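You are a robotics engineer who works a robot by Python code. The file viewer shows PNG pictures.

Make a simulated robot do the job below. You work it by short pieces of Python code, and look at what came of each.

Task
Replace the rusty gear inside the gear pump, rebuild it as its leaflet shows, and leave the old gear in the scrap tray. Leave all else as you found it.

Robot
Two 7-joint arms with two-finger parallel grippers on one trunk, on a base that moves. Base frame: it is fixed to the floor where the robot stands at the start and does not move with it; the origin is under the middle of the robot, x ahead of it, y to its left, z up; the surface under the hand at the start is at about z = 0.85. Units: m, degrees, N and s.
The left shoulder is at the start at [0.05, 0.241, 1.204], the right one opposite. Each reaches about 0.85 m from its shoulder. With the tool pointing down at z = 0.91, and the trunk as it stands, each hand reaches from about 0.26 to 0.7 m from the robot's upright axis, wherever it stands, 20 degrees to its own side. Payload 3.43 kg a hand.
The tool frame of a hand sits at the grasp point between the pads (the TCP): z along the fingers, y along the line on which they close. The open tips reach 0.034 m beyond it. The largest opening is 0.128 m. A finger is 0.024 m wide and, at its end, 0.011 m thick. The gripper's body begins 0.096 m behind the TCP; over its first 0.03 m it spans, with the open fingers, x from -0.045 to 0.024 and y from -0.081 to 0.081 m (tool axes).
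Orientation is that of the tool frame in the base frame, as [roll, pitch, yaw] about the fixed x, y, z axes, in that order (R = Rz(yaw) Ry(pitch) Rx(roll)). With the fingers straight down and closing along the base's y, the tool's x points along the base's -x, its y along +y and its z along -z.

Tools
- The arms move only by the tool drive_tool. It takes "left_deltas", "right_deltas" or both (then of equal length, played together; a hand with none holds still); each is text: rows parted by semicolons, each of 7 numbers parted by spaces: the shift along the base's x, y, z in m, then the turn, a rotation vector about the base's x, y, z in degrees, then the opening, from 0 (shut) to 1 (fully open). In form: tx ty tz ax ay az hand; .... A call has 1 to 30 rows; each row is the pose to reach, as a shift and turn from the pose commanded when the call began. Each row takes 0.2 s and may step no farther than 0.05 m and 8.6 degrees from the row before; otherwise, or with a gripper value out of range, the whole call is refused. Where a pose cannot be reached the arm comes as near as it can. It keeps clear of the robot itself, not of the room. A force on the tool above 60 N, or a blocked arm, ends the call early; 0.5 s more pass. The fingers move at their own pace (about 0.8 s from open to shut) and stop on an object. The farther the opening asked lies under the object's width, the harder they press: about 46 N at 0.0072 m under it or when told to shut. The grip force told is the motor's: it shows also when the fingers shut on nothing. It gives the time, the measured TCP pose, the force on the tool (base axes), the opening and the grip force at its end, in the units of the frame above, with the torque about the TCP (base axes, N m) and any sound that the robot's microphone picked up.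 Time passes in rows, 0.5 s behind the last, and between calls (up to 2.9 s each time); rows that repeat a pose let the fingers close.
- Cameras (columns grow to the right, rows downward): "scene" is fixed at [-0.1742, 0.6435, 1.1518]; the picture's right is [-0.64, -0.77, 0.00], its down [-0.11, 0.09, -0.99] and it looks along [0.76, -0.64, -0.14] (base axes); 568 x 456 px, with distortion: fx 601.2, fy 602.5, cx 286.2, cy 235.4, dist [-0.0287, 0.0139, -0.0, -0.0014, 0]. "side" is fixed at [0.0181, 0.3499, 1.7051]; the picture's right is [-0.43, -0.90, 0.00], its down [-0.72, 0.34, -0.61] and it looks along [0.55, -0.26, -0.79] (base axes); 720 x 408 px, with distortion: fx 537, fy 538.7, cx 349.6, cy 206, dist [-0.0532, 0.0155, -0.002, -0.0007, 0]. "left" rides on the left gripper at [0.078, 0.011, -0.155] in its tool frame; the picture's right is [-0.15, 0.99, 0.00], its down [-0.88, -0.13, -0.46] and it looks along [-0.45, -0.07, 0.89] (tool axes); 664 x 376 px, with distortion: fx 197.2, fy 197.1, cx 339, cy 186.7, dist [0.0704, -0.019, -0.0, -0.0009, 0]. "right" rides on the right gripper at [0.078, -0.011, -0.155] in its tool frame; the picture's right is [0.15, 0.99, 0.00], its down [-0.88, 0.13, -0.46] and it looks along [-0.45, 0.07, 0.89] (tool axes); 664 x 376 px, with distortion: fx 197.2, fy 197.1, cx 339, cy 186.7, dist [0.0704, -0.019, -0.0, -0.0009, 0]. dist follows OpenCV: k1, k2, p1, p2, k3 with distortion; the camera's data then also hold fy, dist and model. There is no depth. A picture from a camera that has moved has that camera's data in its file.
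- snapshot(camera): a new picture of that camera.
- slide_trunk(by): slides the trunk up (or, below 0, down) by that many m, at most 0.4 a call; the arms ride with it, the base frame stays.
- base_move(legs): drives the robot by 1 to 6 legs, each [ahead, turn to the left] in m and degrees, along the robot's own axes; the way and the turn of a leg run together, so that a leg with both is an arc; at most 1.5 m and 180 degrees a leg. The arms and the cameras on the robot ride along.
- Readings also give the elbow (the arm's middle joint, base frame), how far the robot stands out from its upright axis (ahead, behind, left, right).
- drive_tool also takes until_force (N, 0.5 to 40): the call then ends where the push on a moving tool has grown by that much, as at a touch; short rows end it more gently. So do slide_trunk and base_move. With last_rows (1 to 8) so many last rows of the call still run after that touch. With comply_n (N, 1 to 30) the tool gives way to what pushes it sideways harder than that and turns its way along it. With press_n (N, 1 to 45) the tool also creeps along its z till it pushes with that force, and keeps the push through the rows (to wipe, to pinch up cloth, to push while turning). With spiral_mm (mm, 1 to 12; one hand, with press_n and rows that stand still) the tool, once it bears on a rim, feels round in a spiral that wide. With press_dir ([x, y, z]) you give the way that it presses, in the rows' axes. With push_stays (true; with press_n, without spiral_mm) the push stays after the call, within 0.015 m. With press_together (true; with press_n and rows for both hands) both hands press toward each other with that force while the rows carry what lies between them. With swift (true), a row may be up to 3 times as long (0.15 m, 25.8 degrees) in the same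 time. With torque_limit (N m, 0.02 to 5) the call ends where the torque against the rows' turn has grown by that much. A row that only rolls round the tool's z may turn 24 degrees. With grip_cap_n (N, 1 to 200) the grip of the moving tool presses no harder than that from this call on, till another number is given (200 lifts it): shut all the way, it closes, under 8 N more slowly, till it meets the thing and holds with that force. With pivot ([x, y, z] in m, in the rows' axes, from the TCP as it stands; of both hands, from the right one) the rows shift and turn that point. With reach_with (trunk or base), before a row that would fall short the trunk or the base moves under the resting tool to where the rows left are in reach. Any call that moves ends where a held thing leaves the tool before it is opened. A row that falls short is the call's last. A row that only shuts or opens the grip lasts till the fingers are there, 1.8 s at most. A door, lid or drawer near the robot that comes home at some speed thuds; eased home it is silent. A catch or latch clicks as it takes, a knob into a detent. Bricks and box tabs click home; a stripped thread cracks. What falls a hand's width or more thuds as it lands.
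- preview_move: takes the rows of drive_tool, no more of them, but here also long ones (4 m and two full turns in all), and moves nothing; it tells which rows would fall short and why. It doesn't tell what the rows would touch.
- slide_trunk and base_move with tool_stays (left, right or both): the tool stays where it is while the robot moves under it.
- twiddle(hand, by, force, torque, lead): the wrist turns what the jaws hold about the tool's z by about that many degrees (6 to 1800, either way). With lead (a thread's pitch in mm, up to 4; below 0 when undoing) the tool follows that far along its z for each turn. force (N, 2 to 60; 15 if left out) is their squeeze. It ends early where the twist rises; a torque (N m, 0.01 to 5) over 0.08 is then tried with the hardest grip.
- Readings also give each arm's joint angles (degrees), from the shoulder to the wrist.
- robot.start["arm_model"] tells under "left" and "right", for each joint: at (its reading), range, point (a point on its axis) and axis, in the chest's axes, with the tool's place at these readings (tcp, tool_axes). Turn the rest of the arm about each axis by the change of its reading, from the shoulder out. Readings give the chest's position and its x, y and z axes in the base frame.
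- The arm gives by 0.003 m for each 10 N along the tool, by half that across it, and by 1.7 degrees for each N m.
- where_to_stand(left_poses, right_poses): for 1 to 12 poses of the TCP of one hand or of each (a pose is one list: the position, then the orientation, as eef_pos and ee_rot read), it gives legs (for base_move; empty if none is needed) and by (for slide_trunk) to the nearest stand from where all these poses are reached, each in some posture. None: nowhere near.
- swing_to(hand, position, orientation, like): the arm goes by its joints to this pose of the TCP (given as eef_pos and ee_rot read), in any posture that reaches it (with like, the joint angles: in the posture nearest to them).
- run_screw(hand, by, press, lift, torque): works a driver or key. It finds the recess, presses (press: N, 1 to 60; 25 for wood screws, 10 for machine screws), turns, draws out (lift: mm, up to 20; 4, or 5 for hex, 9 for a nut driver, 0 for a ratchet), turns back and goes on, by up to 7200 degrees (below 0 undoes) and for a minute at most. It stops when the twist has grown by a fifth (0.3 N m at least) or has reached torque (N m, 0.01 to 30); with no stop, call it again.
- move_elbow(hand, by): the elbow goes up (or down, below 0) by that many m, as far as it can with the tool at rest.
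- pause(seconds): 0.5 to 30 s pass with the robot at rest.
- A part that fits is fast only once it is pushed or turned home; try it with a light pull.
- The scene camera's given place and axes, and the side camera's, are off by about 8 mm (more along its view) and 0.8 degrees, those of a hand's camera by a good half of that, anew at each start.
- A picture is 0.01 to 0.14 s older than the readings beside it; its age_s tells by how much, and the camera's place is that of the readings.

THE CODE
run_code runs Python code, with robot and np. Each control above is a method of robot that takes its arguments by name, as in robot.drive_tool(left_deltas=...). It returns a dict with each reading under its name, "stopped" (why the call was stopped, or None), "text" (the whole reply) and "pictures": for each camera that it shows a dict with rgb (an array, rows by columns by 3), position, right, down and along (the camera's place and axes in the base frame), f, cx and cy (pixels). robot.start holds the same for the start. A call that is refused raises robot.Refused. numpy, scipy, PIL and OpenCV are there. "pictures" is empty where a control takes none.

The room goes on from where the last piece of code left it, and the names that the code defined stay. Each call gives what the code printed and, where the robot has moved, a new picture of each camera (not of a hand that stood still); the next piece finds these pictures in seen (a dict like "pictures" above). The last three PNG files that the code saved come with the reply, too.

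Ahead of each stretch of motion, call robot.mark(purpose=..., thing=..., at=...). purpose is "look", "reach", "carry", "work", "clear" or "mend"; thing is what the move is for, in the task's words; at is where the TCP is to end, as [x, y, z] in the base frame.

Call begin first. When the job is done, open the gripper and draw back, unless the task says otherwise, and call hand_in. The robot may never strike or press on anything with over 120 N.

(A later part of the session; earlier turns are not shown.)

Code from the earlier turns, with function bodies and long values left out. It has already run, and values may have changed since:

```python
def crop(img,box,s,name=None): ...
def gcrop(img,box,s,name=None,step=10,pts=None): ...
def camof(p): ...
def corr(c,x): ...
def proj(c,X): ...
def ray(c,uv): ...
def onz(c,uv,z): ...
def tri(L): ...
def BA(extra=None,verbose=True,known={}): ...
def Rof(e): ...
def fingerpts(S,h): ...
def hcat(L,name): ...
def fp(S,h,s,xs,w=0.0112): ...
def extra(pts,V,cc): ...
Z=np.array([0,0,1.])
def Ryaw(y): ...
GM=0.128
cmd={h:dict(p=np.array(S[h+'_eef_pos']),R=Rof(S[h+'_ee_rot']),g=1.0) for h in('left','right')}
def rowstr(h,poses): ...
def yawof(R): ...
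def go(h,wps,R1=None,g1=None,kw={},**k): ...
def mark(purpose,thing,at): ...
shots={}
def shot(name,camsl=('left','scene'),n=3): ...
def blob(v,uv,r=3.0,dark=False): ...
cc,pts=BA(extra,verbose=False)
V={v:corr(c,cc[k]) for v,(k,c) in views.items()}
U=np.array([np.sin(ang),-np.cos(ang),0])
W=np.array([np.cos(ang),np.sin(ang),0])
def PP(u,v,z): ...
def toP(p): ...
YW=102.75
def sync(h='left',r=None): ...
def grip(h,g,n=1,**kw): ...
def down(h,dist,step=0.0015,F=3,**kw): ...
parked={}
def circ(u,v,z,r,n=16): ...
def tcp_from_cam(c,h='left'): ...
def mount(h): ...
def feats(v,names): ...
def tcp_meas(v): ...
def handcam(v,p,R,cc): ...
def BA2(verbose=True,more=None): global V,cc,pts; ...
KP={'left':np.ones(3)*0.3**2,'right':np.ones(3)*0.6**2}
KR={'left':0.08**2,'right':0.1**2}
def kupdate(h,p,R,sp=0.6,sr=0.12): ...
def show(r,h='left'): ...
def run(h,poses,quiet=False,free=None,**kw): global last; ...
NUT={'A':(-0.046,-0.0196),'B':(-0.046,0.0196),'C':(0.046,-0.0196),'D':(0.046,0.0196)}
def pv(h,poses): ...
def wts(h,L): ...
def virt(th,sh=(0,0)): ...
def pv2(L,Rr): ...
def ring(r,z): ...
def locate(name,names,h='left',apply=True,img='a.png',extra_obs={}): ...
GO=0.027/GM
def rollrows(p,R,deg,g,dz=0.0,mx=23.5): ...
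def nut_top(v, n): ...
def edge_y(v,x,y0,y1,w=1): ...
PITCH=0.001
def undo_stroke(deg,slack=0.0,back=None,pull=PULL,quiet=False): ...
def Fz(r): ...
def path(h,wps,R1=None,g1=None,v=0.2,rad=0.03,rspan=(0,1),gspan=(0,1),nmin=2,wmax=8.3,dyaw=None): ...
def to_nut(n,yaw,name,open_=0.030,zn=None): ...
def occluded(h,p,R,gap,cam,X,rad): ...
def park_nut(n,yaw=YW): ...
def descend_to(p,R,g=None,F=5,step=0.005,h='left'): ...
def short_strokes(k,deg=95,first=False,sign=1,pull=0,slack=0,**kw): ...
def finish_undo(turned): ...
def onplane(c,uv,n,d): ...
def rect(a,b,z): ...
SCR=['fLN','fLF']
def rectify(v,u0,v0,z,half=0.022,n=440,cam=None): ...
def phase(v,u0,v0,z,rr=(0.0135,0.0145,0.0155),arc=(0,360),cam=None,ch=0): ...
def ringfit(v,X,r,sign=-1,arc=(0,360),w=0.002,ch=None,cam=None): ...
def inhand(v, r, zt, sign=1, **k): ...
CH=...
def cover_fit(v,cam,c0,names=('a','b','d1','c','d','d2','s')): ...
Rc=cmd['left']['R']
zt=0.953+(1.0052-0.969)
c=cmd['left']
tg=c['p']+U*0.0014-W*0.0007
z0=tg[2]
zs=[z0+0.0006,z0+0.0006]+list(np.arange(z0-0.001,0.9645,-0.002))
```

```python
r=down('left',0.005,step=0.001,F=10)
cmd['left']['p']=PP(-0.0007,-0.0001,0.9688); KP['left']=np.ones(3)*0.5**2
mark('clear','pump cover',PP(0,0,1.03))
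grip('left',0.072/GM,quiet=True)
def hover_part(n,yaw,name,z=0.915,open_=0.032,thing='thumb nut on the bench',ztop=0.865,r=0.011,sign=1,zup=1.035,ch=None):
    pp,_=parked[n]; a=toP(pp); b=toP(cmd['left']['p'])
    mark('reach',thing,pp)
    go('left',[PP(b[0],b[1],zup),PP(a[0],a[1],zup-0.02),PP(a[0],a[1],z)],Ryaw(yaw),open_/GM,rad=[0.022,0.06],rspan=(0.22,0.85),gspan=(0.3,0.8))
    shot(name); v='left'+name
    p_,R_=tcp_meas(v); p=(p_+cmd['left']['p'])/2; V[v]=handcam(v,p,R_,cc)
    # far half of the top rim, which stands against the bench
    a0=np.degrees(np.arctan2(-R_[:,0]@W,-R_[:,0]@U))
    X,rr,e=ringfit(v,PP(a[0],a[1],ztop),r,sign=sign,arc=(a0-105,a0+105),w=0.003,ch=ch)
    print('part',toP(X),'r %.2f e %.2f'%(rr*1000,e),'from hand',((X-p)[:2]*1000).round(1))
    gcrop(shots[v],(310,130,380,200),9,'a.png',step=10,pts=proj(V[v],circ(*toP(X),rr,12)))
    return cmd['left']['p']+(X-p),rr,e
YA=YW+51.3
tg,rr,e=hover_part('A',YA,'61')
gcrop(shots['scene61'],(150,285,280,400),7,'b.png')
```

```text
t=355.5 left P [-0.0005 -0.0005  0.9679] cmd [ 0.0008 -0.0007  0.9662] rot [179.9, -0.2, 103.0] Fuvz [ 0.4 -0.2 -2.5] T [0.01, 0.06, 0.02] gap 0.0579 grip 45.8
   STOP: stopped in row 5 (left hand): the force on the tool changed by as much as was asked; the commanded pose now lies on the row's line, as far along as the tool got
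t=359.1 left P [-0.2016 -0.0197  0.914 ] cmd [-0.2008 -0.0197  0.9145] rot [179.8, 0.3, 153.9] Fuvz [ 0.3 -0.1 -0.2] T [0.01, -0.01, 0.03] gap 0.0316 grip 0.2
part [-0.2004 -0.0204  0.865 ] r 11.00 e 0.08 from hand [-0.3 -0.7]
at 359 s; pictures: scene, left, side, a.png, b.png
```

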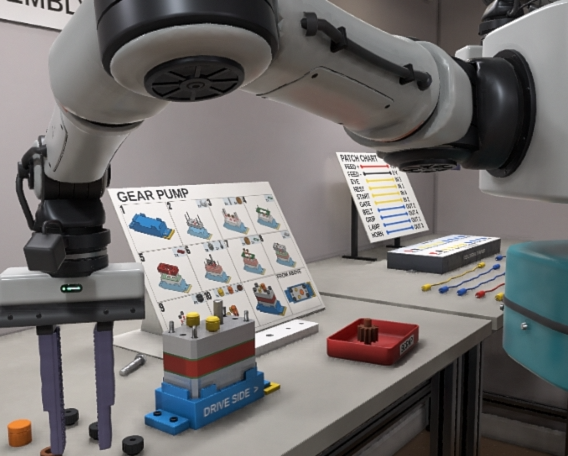

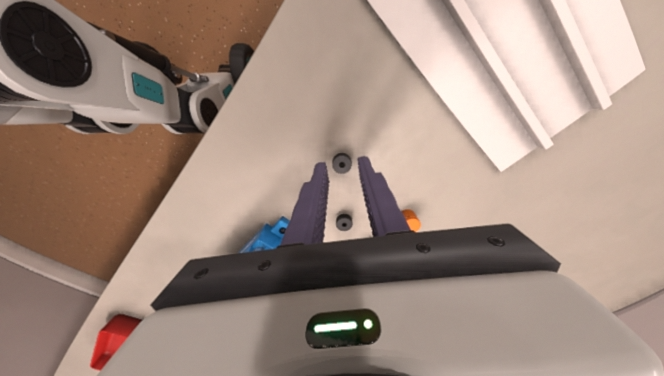

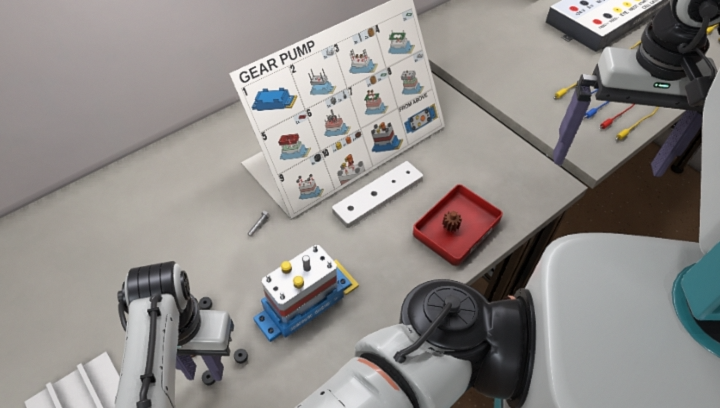

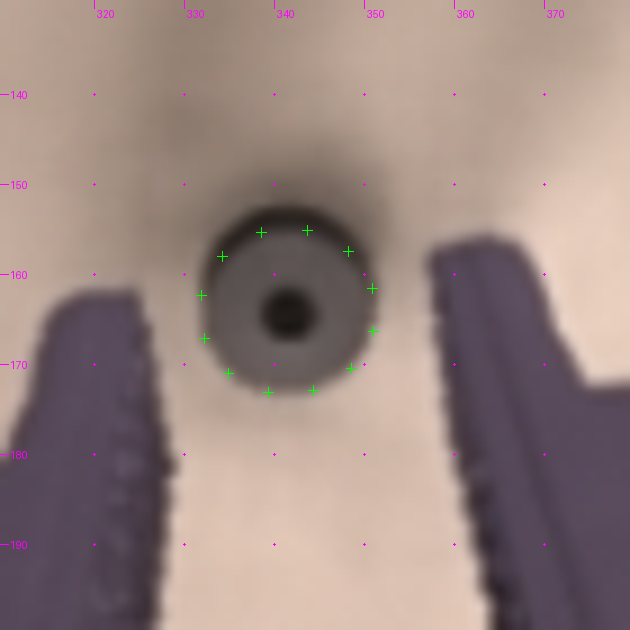

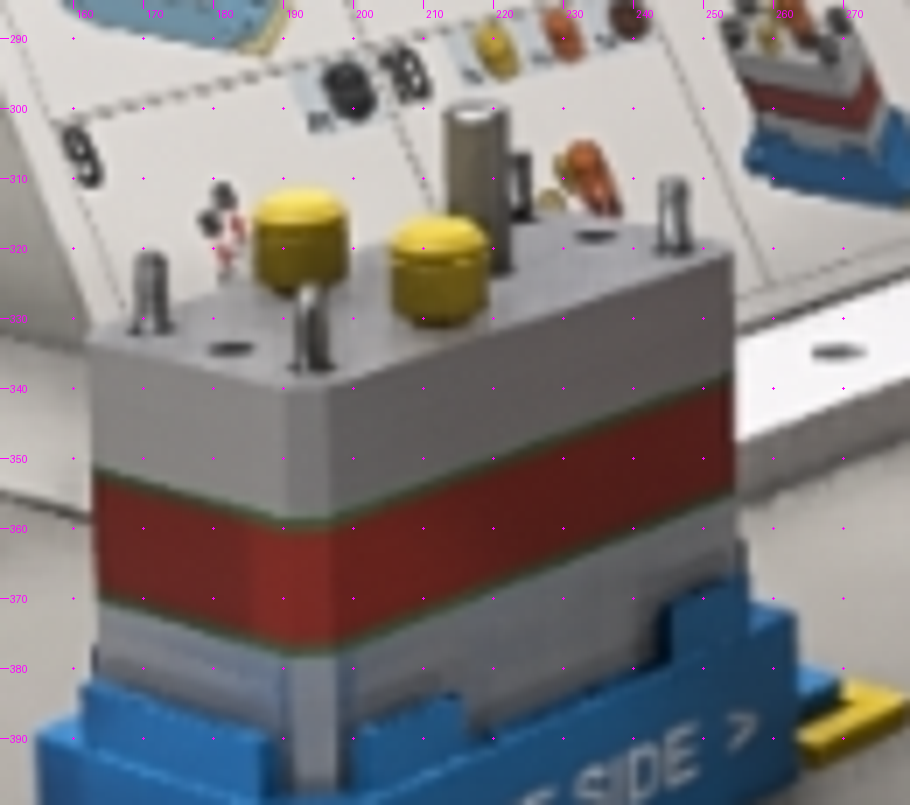

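```python
def nut_inhand(v):
    return inhand(v,0.011,0.0265,sign=1,arc=(-60,60),w=0.002), inhand(v,0.0035,0.0265,sign=1,arc=(0,360),w=0.0015)
def pick_and_hover(n,tg,yaw_pick,yaw,name):
    tg=tg.copy(); tg[2]=0.8912
    r=descend_to(tg,Ryaw(yaw_pick),step=0.006)
    r=grip('left',0.0,grip_cap_n=30)
    u,v=NUT[n]; b=toP(cmd['left']['p'])
    mark('carry','thumb nut onto its stud',PP(u,v,0.9995))
    r=go('left',[PP(b[0],b[1],1.045),PP(u,v,1.052),PP(u,v,1.0135)],Ryaw(yaw),rad=[0.07,0.018],rspan=(0.15,0.85))
    c0=cmd['left']['p'].copy()
    shot(name,('scene',))
    F=locate(name,['dw1','dw2','fLN','fLF','fRN','fRF']+['s'+k for k in done])
    cmd['left']['p']=0.65*cmd['left']['p']+0.35*c0
    ih=nut_inhand('left'+name); print('in hand',ih)
    return ih
done=[]
for v_ in('left17','left25','left22','left10'): print(v_,nut_inhand(v_))
ih=pick_and_hover('A',tg,YA,YA,'62')
gcrop(shots['scene62'],(160,285,230,345),12,'b.png',step=5)
```

```text
left17 ((array([ 0.35, -0.04, 26.5 ]), np.float64(10.84), np.float64(0.07)), (array([ 0.23, -0.09, 26.5 ]), np.float64(3.18), np.float64(0.09)))
left25 ((array([ 0.51, -0.23, 26.5 ]), np.float64(11.02), np.float64(0.08)), (array([ 0.28, -0.21, 26.5 ]), np.float64(3.14), np.float64(0.1)))
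left22 ((array([ 0.  ,  0.33, 26.5 ]), np.float64(10.85), np.float64(0.08)), (array([-0.09,  0.5 , 26.5 ]), np.float64(3.89), np.float64(0.07)))
left10 ((array([-0.85, -0.23, 26.5 ]), np.float64(10.48), np.float64(0.11)), (array([-0.3 ,  0.25, 26.5 ]), np.float64(4.13), np.float64(0.08)))
t=360.5 left P [-0.2004 -0.0197  0.8908] cmd [-0.2003 -0.02    0.8911] rot [179.8, 0.3, 153.7] Fuvz [0.3 0.2 0.4] T [-0.01, -0.03, -0.04] gap 0.0316 grip 0.1
t=361.6 left P [-0.2005 -0.0195  0.8908] cmd [-0.2003 -0.02    0.8911] rot [-179.7, 0.1, 153.8] Fuvz [-0.  -0.1  0. ] T [-0.02, 0.0, 0.02] gap 0.0203 grip 27.2
t=364.2 left P [-0.0454 -0.022   1.0135] cmd [-0.0458 -0.0205  1.0135] rot [179.9, 0.0, 154.3] Fuvz [-0.2 -0.4  0.4] T [0.02, -0.01, -0.01] gap 0.0202 grip 26.8
loc [-0.0448 -0.0214  1.0136] tip [-0.0449 -0.0214  0.9796] [179.94   0.02 154.29] vs read [ 0.3 -0.6  0.1] vs cmd [-0.7 -1.1  0.1] {'fLN': 0.13, 'fLF': 0.12}
in hand ((array([ 0.17,  0.06, 26.5 ]), np.float64(10.54), np.float64(0.06)), (array([ 0.04, -0.1 , 26.5 ]), np.float64(3.27), np.float64(0.07)))
at 364 s; pictures: scene, left, side, a.png, b.png
```

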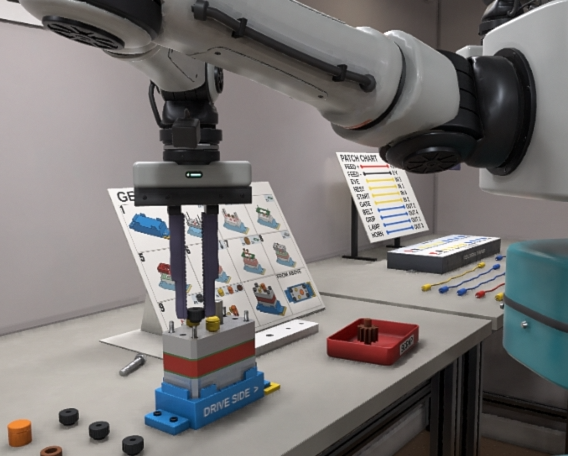

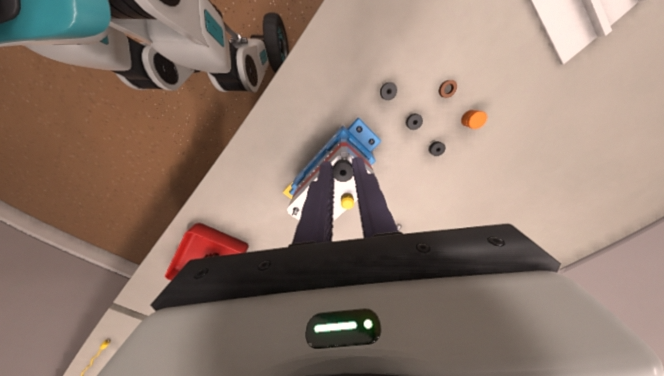

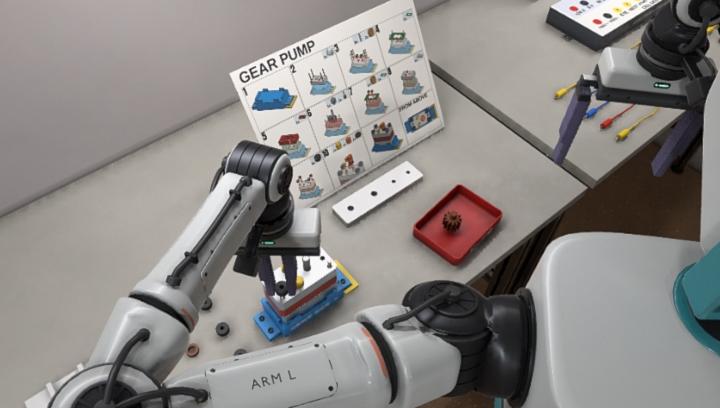

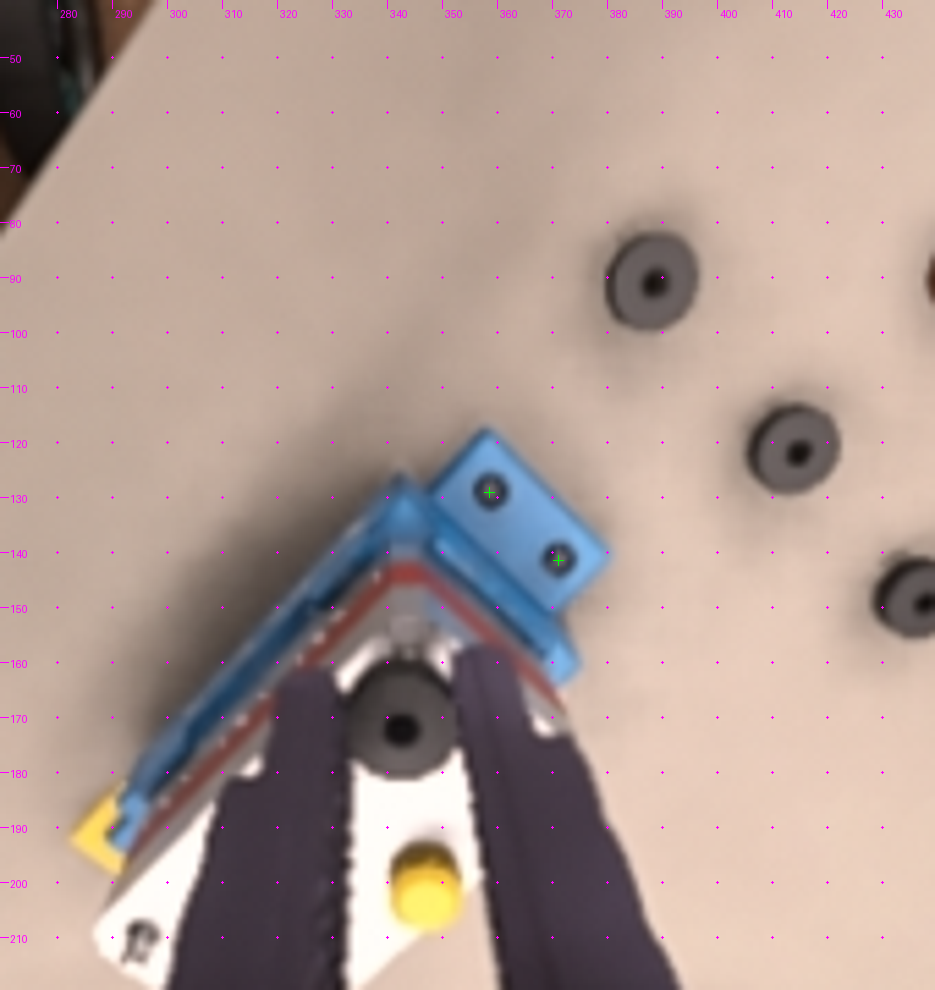

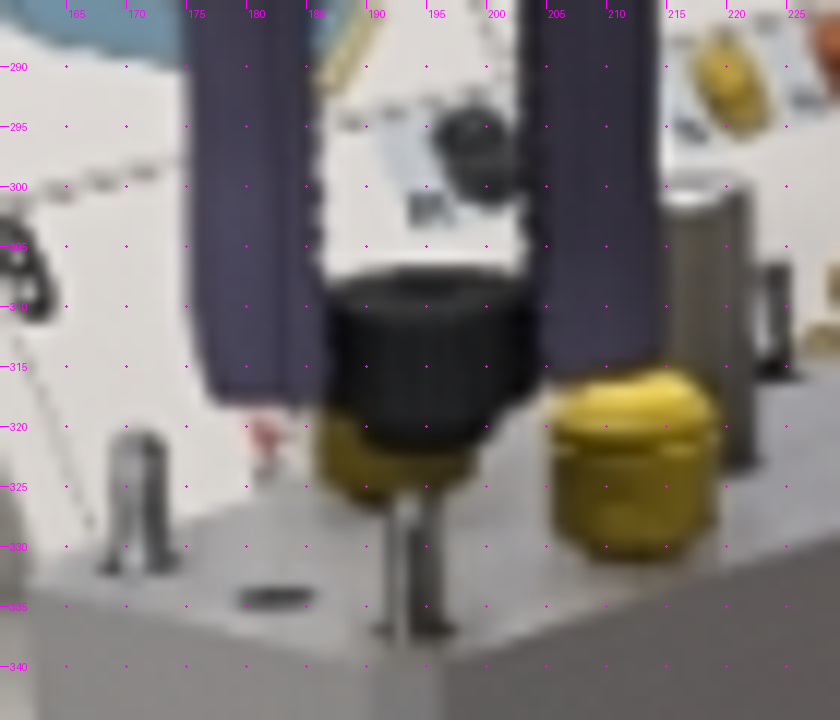

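```python
def onto_stud(n,yaw,off=np.zeros(3)):
    tg=PP(*NUT[n],0)+off; R=Ryaw(yaw)
    zs=[1.0128,1.0118]+list(np.arange(1.010,0.9945,-0.0015))
    return run('left',[(tg+Z*z,R,0) for z in zs],until_force=4,free=False)
r=onto_stud('A',YA)
shot('63')
hcat([gcrop(shots['scene63'],(160,285,230,345),10,step=5),gcrop(shots['left63'],(315,140,375,200),10,step=5)],'a.png')
```

```text
t=367.1 left P [-0.046  -0.0191  0.9976] cmd [-0.046  -0.0196  0.9976] rot [179.9, 0.1, 153.7] Fuvz [0.7 0.5 0.5] T [-0.01, 0.03, 0.0] gap 0.02 grip 25.7
   STOP: stopped in row 12 (left hand): the force on the tool changed by as much as was asked; the commanded pose now lies on the row's line, as far along as the tool got
at 367 s; pictures: scene, left, side, a.png
```

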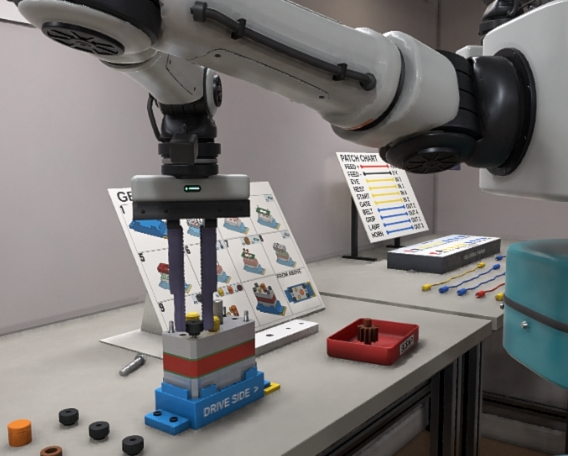

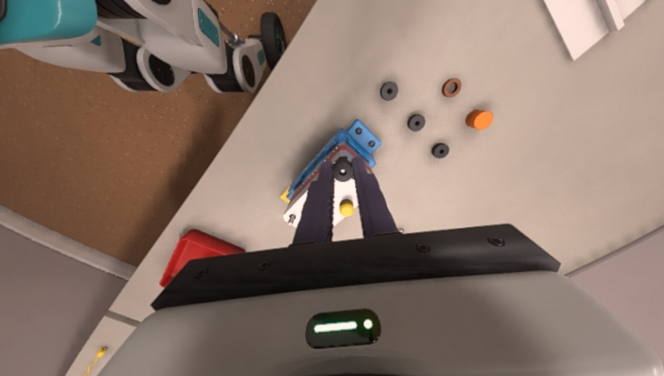

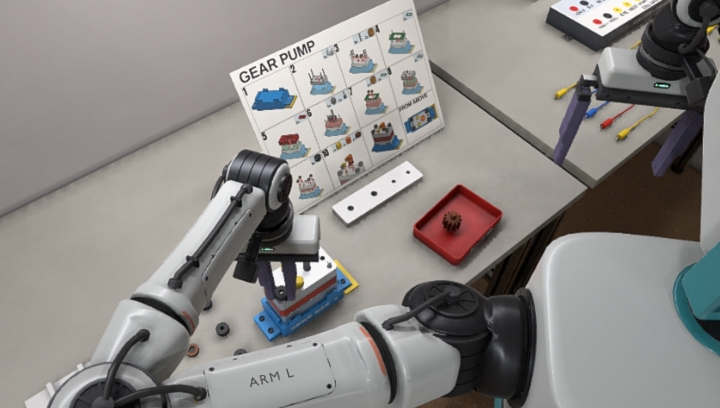

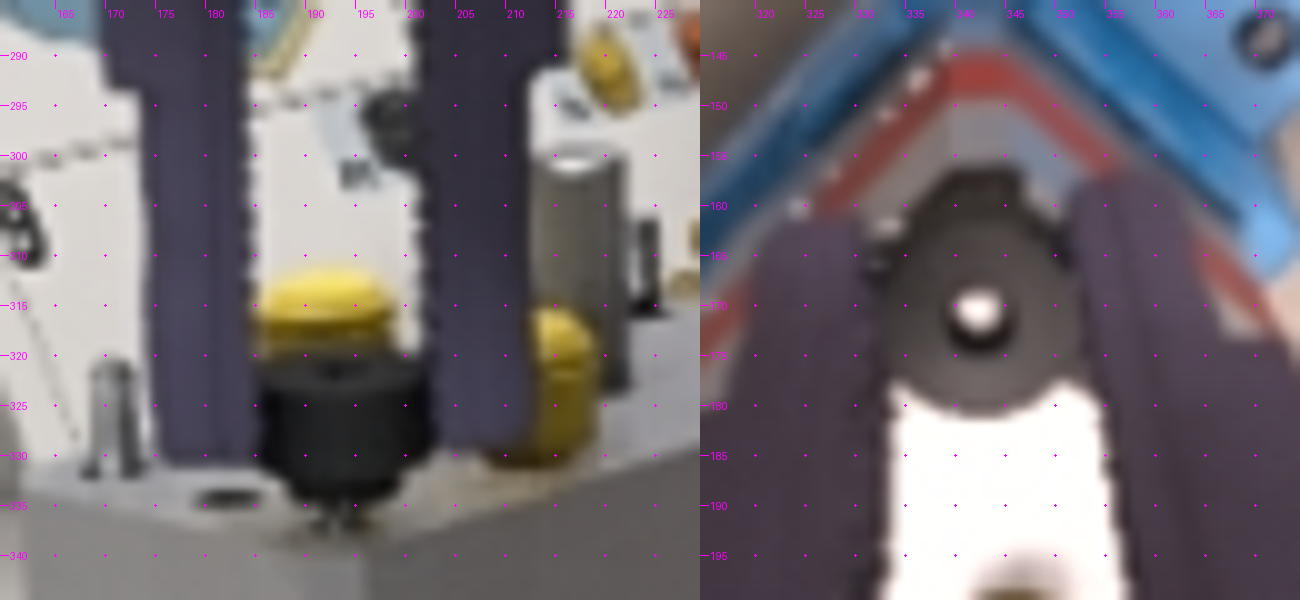

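```python
def do_strokes(k,deg=95,first=False,push=0.0,slack=0.0,**kw):
    c=cmd['left']; p=c['p'].copy(); R=c['R']; rows=[]
    for j in range(k):
        if not(first and j==0):
            rows+=[(p,R,GO)]+rollrows(p,R,deg,GO,dz=slack,mx=23.9); p,R,_=rows[-1]
            rows+=[(p,R,0.0)]
        p=p-Z*push; slack=push
        rows+=rollrows(p,R,-deg,0.0,dz=-PITCH*deg/360,mx=23.9) if not push else [(p,R,0.0)]+rollrows(p,R,-deg,0.0,dz=-PITCH*deg/360,mx=23.9)
        p,R,_=rows[-1]
    return run('left',rows,free=False,**kw)
def topy(v,n,y0,y1):
    x=int(round(proj(V['scene0'],PP(*NUT[n],0.968))[0,0])); return round(edge_y(v,x,y0,y1),2)
mark('work','screw the thumb nut down',PP(*NUT['A'],0.994))
r=do_strokes(2,first=True,push=0.001)
shot('64')
print([topy(v_,'A',316,326) for v_ in('scene63','scene64','scene0')])
c=cmd['left']
r=run('left',[(c['p']+Z*0.003,c['R'],0)]*2,free=False)
shot('65')
hcat([gcrop(shots['scene'+k],(170,300,220,345),9,step=5) for k in('63','64','65')],'a.png')
```

```text
t=372.0 left P [-0.0448 -0.0201  0.9971] cmd [-0.046  -0.0196  0.9961] rot [-179.9, 0.2, 58.5] Fuvz [ 0.9 -4.   2.3] T [-0.05, -0.02, -0.01] gap 0.0196 grip 25.4
[np.float64(316.52), np.float64(319.97), np.float64(316.51)]
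t=372.5 left P [-0.0449 -0.0193  0.997 ] cmd [-0.046  -0.0196  0.9991] rot [-179.9, 0.3, 58.7] Fuvz [ 1.7 -2.  -8.1] T [-0.07, -0.04, 0.0] gap 0.0196 grip 25.2
at 372 s; pictures: scene, left, side, a.png
```

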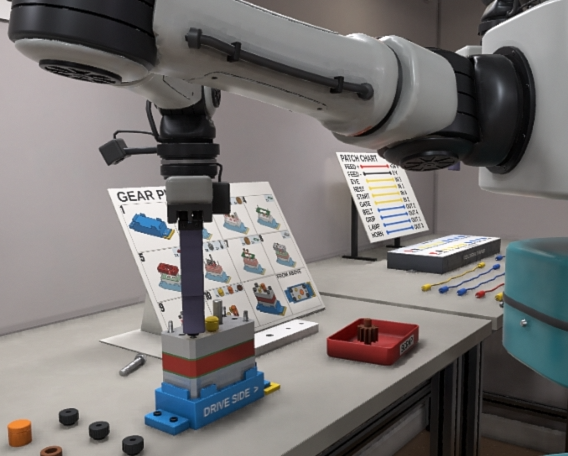

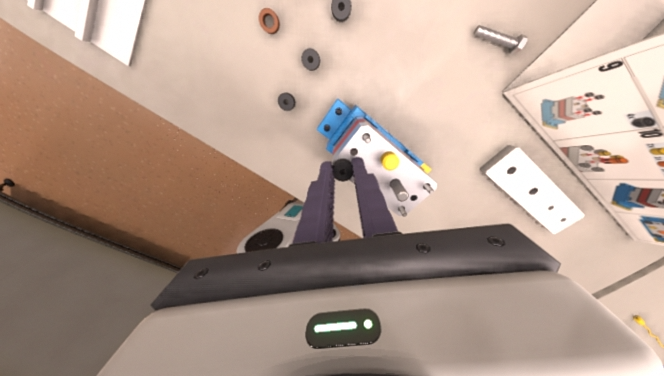

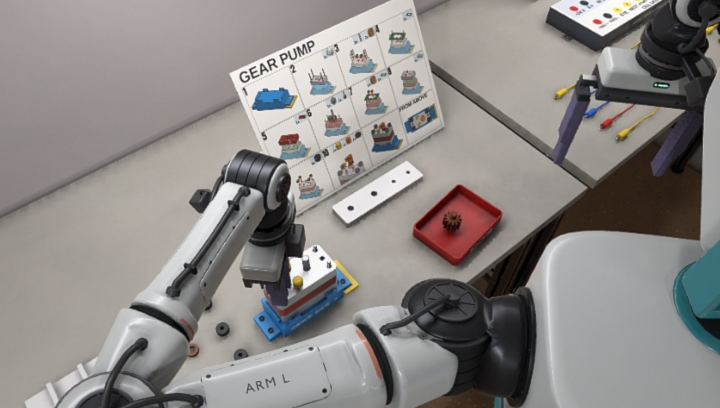

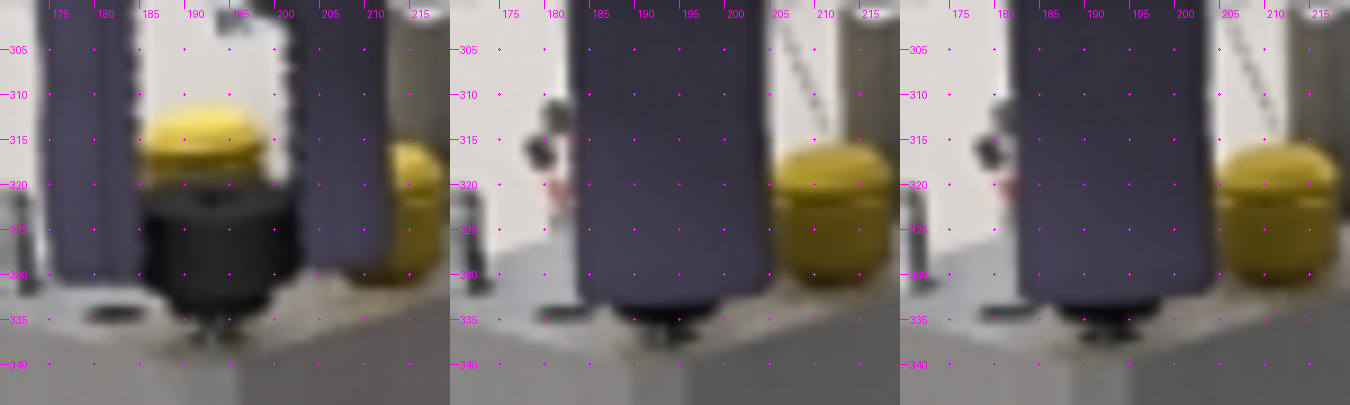

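```python
def guarded(deg,back=None,tl=0.2,step=12,maxn=6,turned=0):
    for i in range(maxn):
        c=cmd['left']; p,R=c['p'].copy(),c['R']; b=deg if back is None else back
        rows=[(p,R,GO)]+rollrows(p,R,b,GO,mx=23.9); R=rows[-1][1]; rows+=[(p,R,0.0)]
        run('left',rows,quiet=True,free=False)
        y0=yawof(R); fr=rollrows(p,R,-deg,0.0,dz=-PITCH*deg/360,mx=step)
        r=run('left',fr,torque_limit=tl,free=False)
        if r['stopped']:
            d=(y0-r['left_ee_rot'][2])%360; cmd['left']['p']=p-Z*PITCH*d/360; cmd['left']['R']=Ryaw(y0-d); turned+=d
            print('stopped after',round(turned)); return r,turned
        turned+=deg; back=None
    return r,turned
c=cmd['left']
r=run('left',[(c['p']-Z*0.002+U*0.0002-W*0.0004,c['R'],0)],free=False)
turned=190
for k in (3,3,3,1):
    r=do_strokes(k); turned+=95*k
    if r['stopped']: break
r,turned=guarded(95,turned=turned)
print(r['text'])
shot('66')
hcat([gcrop(shots['scene'+k],(170,300,220,345),12,step=5) for k in('66','0')],'a.png')
```

```text
t=373.0 left P [-0.0449 -0.0194  0.9969] cmd [-0.0458 -0.02    0.9971] rot [-179.9, 0.2, 59.0] Fuvz [ 1.  -0.5  0.4] T [-0.08, -0.03, -0.01] gap 0.0196 grip 25.5
t=383.7 left P [-0.0446 -0.0199  0.9967] cmd [-0.0458 -0.02    0.9963] rot [-179.7, -0.1, 58.7] Fuvz [-1.8 -0.3 -0.2] T [0.03, -0.02, 0.0] gap 0.0205 grip 26.2
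t=394.0 left P [-0.0462 -0.0203  0.9971] cmd [-0.0458 -0.02    0.9955] rot [180.0, 0.1, 58.7] Fuvz [ 0.1 -1.5 -0.4] T [0.05, 0.06, -0.01] gap 0.0207 grip 26.8
t=404.5 left P [-0.0461 -0.0202  0.9966] cmd [-0.0458 -0.02    0.9947] rot [-179.9, -0.1, 58.7] Fuvz [-0.2 -1.4  0.4] T [-0.05, -0.02, 0.0] gap 0.0193 grip 27.2
t=408.3 left P [-0.0448 -0.0196  0.9959] cmd [-0.0458 -0.02    0.9944] rot [-179.8, 0.0, 58.8] Fuvz [ 0.6 -2.1  0.1] T [0.01, -0.05, -0.01] gap 0.0193 grip 26.0
t=413.1 left P [-0.0453 -0.0193  0.9958] cmd [-0.0458 -0.02    0.9942] rot [180.0, -0.2, 58.9] Fuvz [-1.4  0.1 -0.8] T [-0.01, -0.06, 0.02] gap 0.0197 grip 24.9
t=417.8 left P [-0.0469 -0.0198  0.9955] cmd [-0.0458 -0.02    0.9939] rot [-179.8, 0.2, 58.5] Fuvz [ 1.6 -1.9  2.8] T [-0.04, 0.08, 0.01] gap 0.0201 grip 25.6
t=422.4 left P [-0.0455 -0.0196  0.9953] cmd [-0.0458 -0.02    0.9936] rot [-179.7, -0.2, 58.8] Fuvz [-2.2 -2.3 -0.6] T [0.01, -0.02, 0.03] gap 0.0202 grip 26.3
t=427.5 left P [-0.0459 -0.0195  0.9951] cmd [-0.0458 -0.02    0.9936] rot [-180.0, -0.2, 87.7] Fuvz [-0.1  0.5  0.6] T [0.03, -0.01, -0.16] gap 0.0196 grip 24.1
   STOP: stopped in row 6 (left hand): the torque grew by the amount asked; the commanded pose is now the measured one
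stopped after 1491
clock: 427.5
left_eef_pos: [0.4203, 0.2778, 0.9951]
left_ee_rot: [-180.0, -0.2, 87.7]
left_wrist_force: [0.5, 0.2, 0.6]
left_wrist_torque: [0.03, -0.01, -0.16]
left_finger_gap: 0.0196
left_grip_force: 24.1
left_joint angles: [69.8, 125.6, -70.5, 135.6, 100.1, -83.8, -46.9]
left_elbow: [0.1978, 0.477, 1.2605]
right_eef_pos: [0.318, -0.1952, 1.1759]
right_ee_rot: [179.9, 0.0, 146.1]
right_wrist_force: [0.8, 0.2, 0.0]
right_wrist_torque: [0.03, -0.03, -0.03]
right_finger_gap: 0.1278
right_grip_force: 0.1
right_joint angles: [118.5, 9.6, -83.6, 88.6, -61.7, 100.8, -96.7]
right_elbow: [0.1111, -0.4061, 1.3458]
left joints allow a turn about the tool's z of: [120.0, -220.0]
trunk travel left (down, up): [-0.368, 0.033]
robot x, y, heading: [0.0006, -0.003, -33.9]
stands out: [0.417, 0.28, 0.567, 0.329]
chest position: [-0.0004, -0.0001, 1.1962]
chest axes: [[0.8293, -0.5587, 0.0], [0.5587, 0.8293, 0.0], [0.0, 0.0, 1.0]]
stopped in row 6 (left hand): the torque grew by the amount asked; the commanded pose is now the measured one
at 427 s; pictures: scene, left, side, a.png
```

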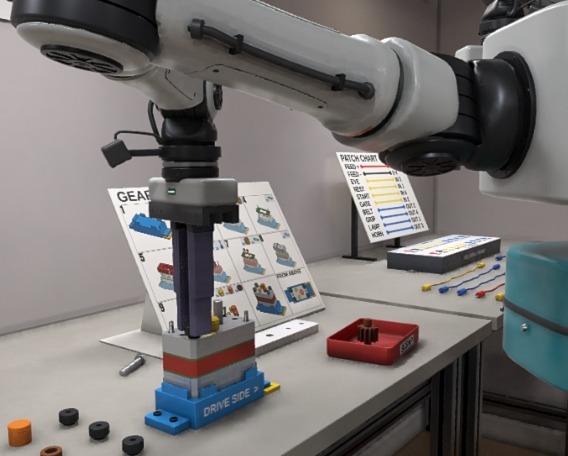

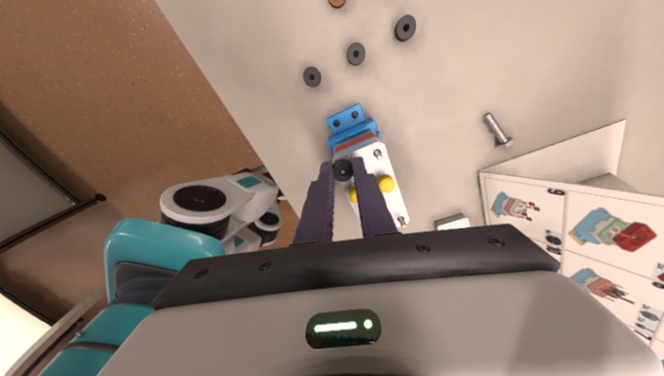

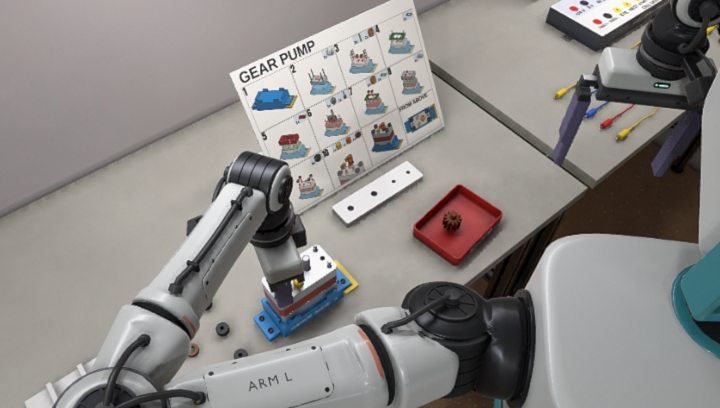

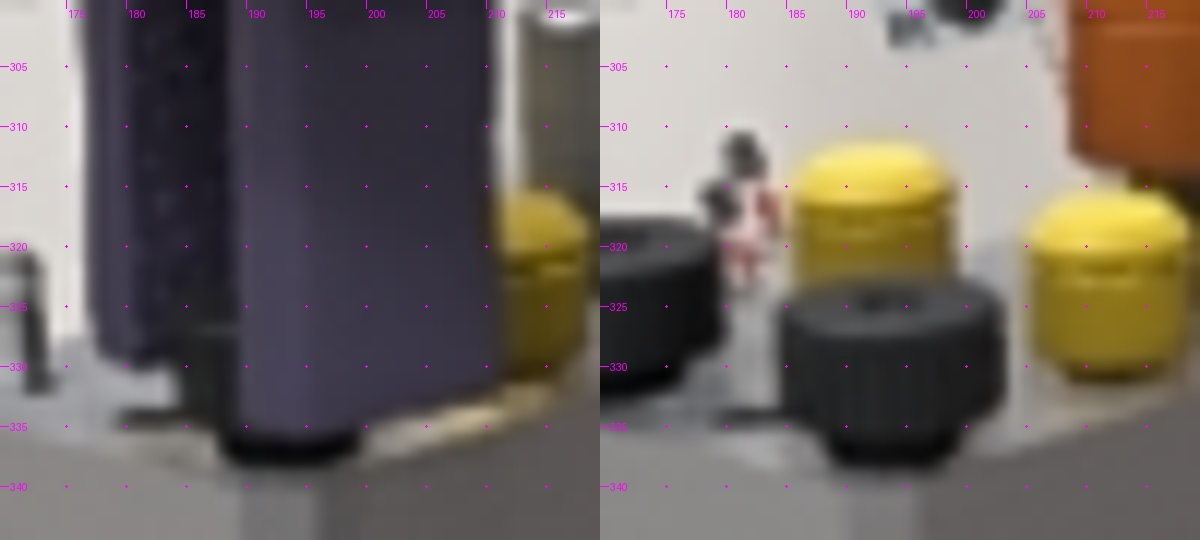

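```python
cmd['left']['p'][2]=0.9948
def snug(target=0.2,maxn=5):
    for i in range(maxn):
        c=cmd['left']; rows=rollrows(c['p'],c['R'],-3,0.0,mx=1.5)
        r=run('left',rows,free=False)
        if r['left_wrist_torque'][2]>target or r['stopped']: break
    return r
r=snug()
```

```text
t=428.1 left P [-0.0459 -0.0195  0.9951] cmd [-0.0458 -0.02    0.9948] rot [-180.0, 0.0, 85.9] Fuvz [ 0.6 -0.1  0.6] T [0.03, -0.03, 0.23] gap 0.0196 grip 23.9
at 428 s; pictures: scene, side
```

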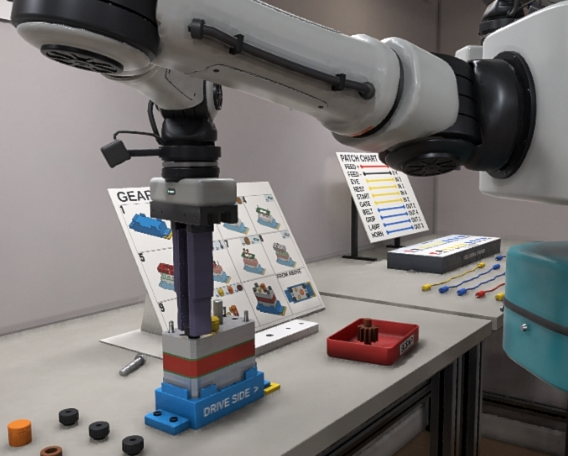

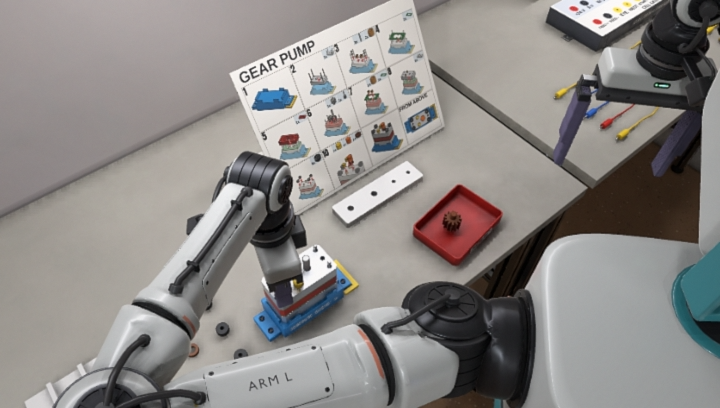

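```python
def leave_nut(n):
    mark('clear','thumb nut',PP(*NUT[n],1.035))
    grip('left',GO,quiet=True); done.append(n); KP['left']=np.ones(3)*0.6**2; KR['left']=0.3**2
leave_nut('A')
tg,rr,e=hover_part('D',YW+90,'67')
gcrop(shots['scene67'],(150,290,280,350),9,'c.png')
if abs(rr-0.011)<0.001 and e<0.25 and np.linalg.norm((tg-cmd['left']['p'])[:2])<0.003:
    ih=pick_and_hover('D',tg,YW+90,YW+175,'68')
    gcrop(shots['scene68'],(190,275,260,335),12,'b.png',step=5)
```

```text
t=433.7 left P [-0.1403  0.0404  0.9149] cmd [-0.1402  0.0403  0.9149] rot [179.9, -0.1, -166.7] Fuvz [1.1 0.4 0. ] T [0.0, 0.02, -0.01] gap 0.0314 grip 0.0
part [-0.1402  0.0392  0.865 ] r 10.98 e 0.14 from hand [-1.2 -0.4]
t=435.1 left P [-0.1397  0.0395  0.8922] cmd [-0.14    0.0392  0.8916] rot [-179.9, 0.1, -167.0] Fuvz [ 0.3  0.4 -0.7] T [0.0, 0.0, 0.01] gap 0.0314 grip 0.0
t=436.1 left P [-0.1398  0.0397  0.892 ] cmd [-0.14    0.0392  0.8916] rot [-179.9, 0.1, -167.0] Fuvz [-0.1  0.1 -0.1] T [-0.01, -0.01, 0.02] gap 0.0197 grip 26.5
t=439.6 left P [0.0462 0.0205 1.012 ] cmd [0.0461 0.02   1.0129] rot [180.0, 0.0, -82.2] Fuvz [0.2 0.4 0.8] T [-0.04, 0.01, 0.0] gap 0.0197 grip 26.2
loc [0.046  0.0199 1.012 ] tip [0.046  0.0199 0.978 ] [179.97  -0.03 -82.25] vs read [-1.3 -0.6  0. ] vs cmd [-0.1  0.  -0.9] {'fRN': 0.26, 'fRF': 0.06}
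in hand ((array([ 0.33, -0.03, 26.5 ]), np.float64(10.68), np.float64(0.08)), (array([ 0.06, -0.19, 26.5 ]), np.float64(3.37), np.float64(0.05)))
at 440 s; pictures: scene, left, side, c.png, a.png, b.png
```

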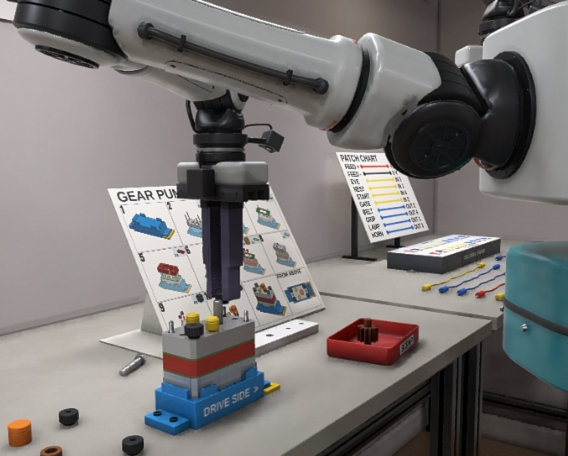

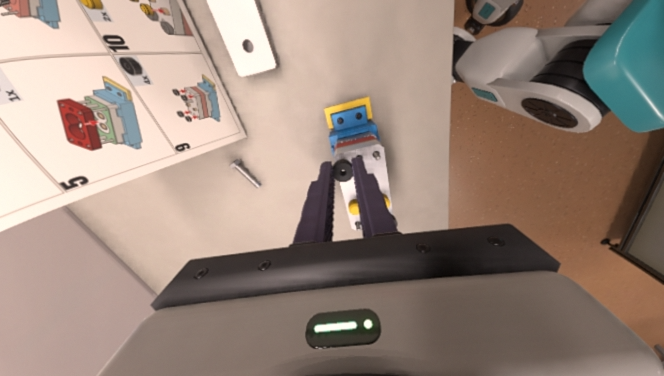

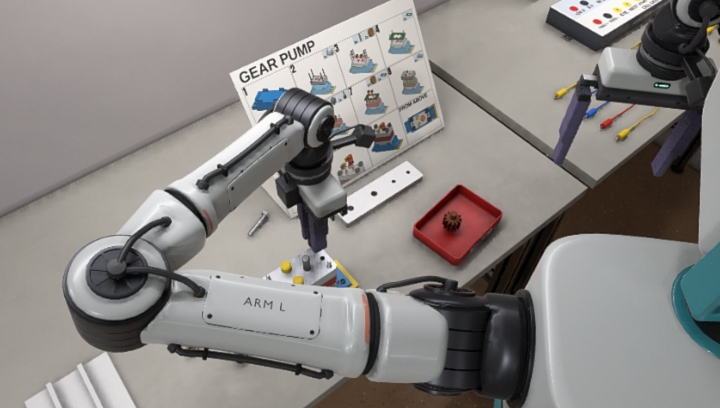

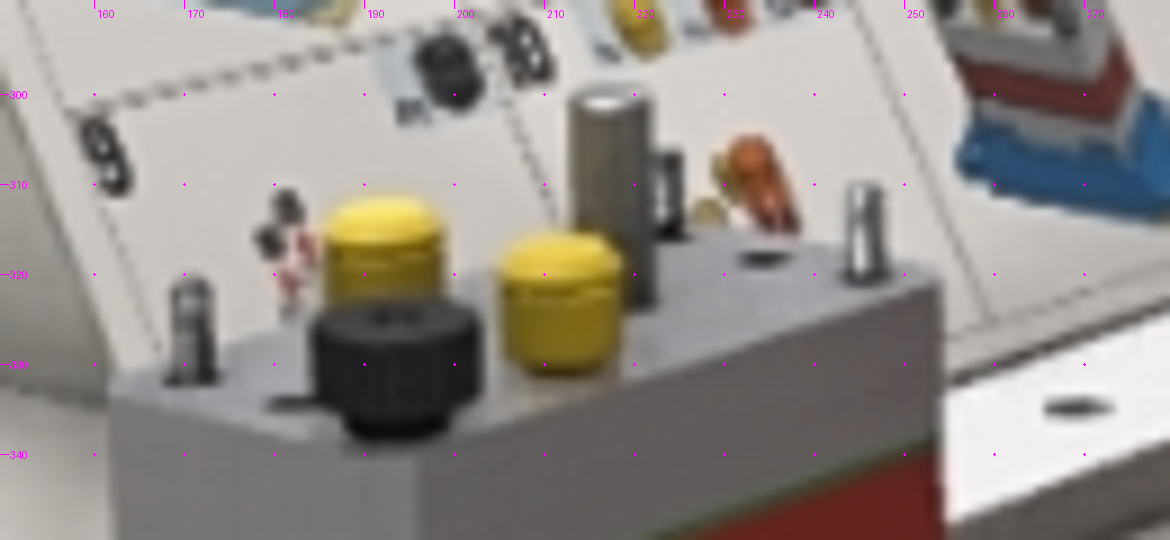

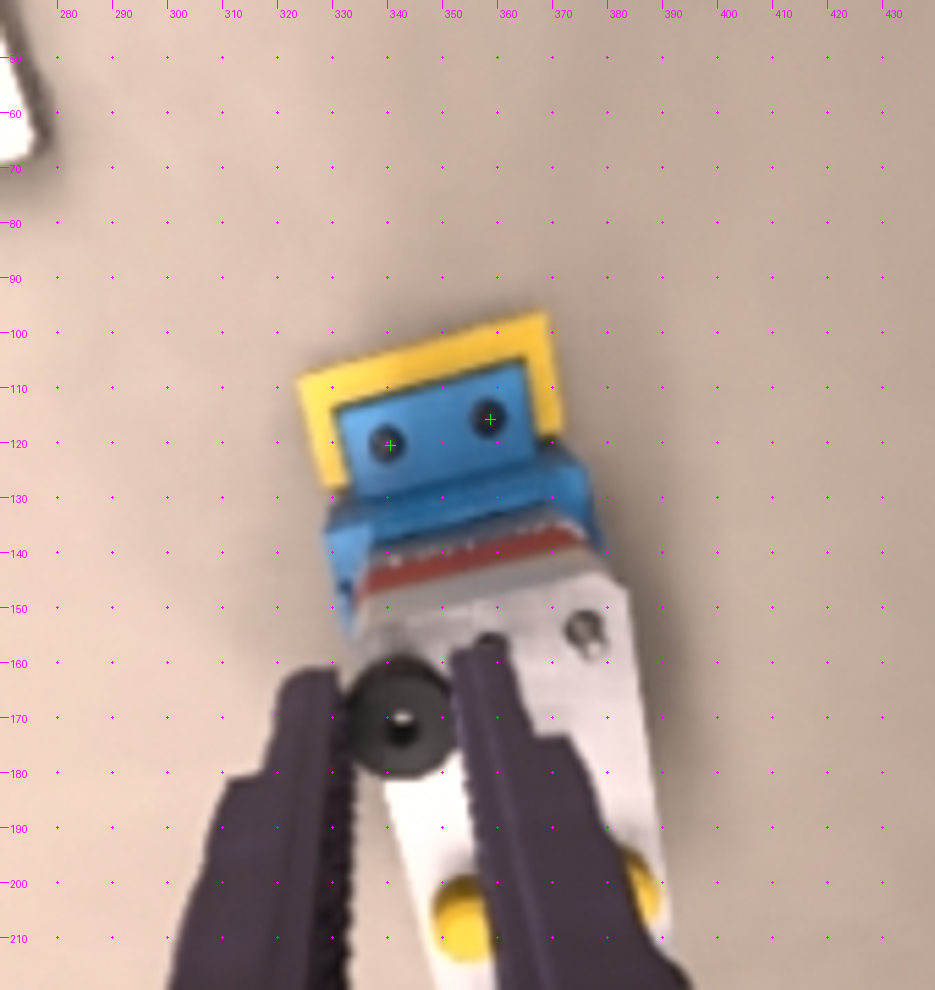

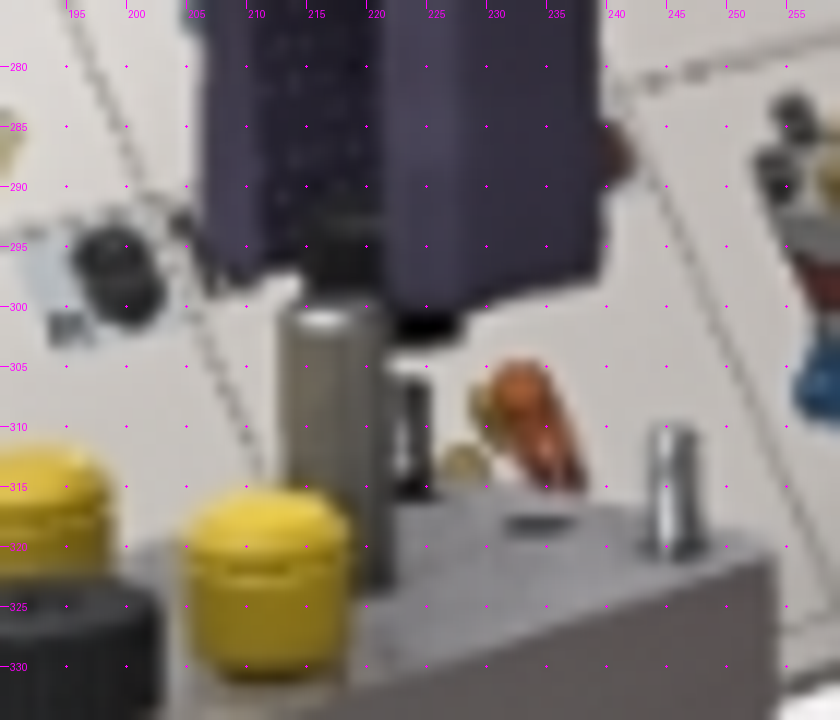

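```python
def screw_long(n):
    mark('work','screw the thumb nut down',PP(*NUT[n],0.9945))
    r=do_strokes(1,deg=310,first=True,push=0.001); turned=310
    c=cmd['left']
    r=run('left',[(c['p']+Z*0.0025,c['R'],0)]*2,free=False)
    if Fz(r)>-2.5: print('not engaged'); return None
    for i in range(3):
        r=do_strokes(1,deg=310,slack=-0.0015 if i==0 else 0); turned+=310
        if r['stopped']: return None
    r,turned=guarded(310,turned=turned,step=15,maxn=2)
    if not r['stopped']: return None
    cmd['left']['p'][2]=(cmd['left']['p'][2]+r['left_eef_pos'][2])/2
    return snug()
r=onto_stud('D',YW+175)
if r['stopped'] and r['left_eef_pos'][2]<1.0015:
    r=screw_long('D')
shot('69')
hcat([gcrop(shots['scene69'],(195,285,255,335),10,step=5),gcrop(shots['left69'],(315,140,375,200),10,step=5)],'a.png')
```

```text
t=442.6 left P [0.0461 0.0202 1.0006] cmd [0.046  0.0196 1.0006] rot [180.0, -0.1, -82.3] Fuvz [ 0.5  0.4 -0.8] T [-0.02, -0.02, -0.01] gap 0.0197 grip 26.4
   STOP: stopped in row 13 (left hand): the force on the tool changed by as much as was asked; the commanded pose now lies on the row's line, as far along as the tool got
t=446.0 left P [0.0461 0.0204 0.9988] cmd [0.046  0.0196 0.9987] rot [-179.9, 0.0, -32.2] Fuvz [-0.5  0.7  3. ] T [-0.03, 0.0, -0.01] gap 0.0197 grip 26.5
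t=446.5 left P [0.0461 0.0204 0.9989] cmd [0.046  0.0196 1.0012] rot [180.0, -0.1, -32.5] Fuvz [ 0.4  0.8 -4.3] T [0.01, -0.06, -0.04] gap 0.0197 grip 26.2
t=454.4 left P [0.0462 0.0205 0.9985] cmd [0.046  0.0196 0.9989] rot [179.9, 0.0, -32.3] Fuvz [-0.4 -0.   0.6] T [-0.01, 0.0, 0.0] gap 0.0198 grip 25.6
t=461.6 left P [0.0447 0.0189 0.9953] cmd [0.046  0.0196 0.998 ] rot [-179.8, -0.1, -32.2] Fuvz [-0.8  0.3  0.4] T [0.01, 0.0, 0.02] gap 0.0204 grip 26.5
t=468.8 left P [0.0468 0.0208 0.995 ] cmd [0.046  0.0196 0.9972] rot [179.9, 0.0, -32.5] Fuvz [ 0.2  0.1 -0.6] T [-0.01, 0.02, 0.03] gap 0.0209 grip 25.5
t=476.9 left P [0.0445 0.0193 0.9943] cmd [0.046  0.0196 0.9963] rot [180.0, -0.2, 61.0] Fuvz [-0.1 -0.3 -0.4] T [0.01, 0.02, -0.14] gap 0.021 grip 26.6
   STOP: stopped in row 16 (left hand): the torque grew by the amount asked; the commanded pose is now the measured one
stopped after 1457
t=477.5 left P [0.0444 0.0194 0.9943] cmd [0.046  0.0196 0.9954] rot [179.9, -0.2, 58.5] Fuvz [0.  0.6 0.5] T [0.02, 0.0, 0.2] gap 0.021 grip 26.4
t=478.1 left P [0.0443 0.0195 0.9943] cmd [0.046  0.0196 0.9954] rot [180.0, -0.2, 55.4] Fuvz [ 0.5 -0.2 -0.7] T [-0.05, -0.03, 0.13] gap 0.021 grip 26.7
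t=478.7 left P [0.0442 0.0197 0.9943] cmd [0.046  0.0196 0.9954] rot [179.8, -0.2, 52.5] Fuvz [ 0.4  0.2 -0.2] T [0.03, 0.01, 0.14] gap 0.0209 grip 25.8
t=479.3 left P [0.0442 0.0198 0.9943] cmd [0.046  0.0196 0.9954] rot [179.9, -0.1, 49.3] Fuvz [-0.4 -0.3 -0.7] T [-0.04, -0.01, 0.08] gap 0.0205 grip 25.7
t=479.9 left P [0.0442 0.0199 0.9943] cmd [0.046  0.0196 0.9954] rot [179.9, -0.1, 46.3] Fuvz [0.7 0.4 0. ] T [-0.01, 0.0, 0.04] gap 0.0204 grip 24.5
at 480 s; pictures: scene, left, side, a.png
```

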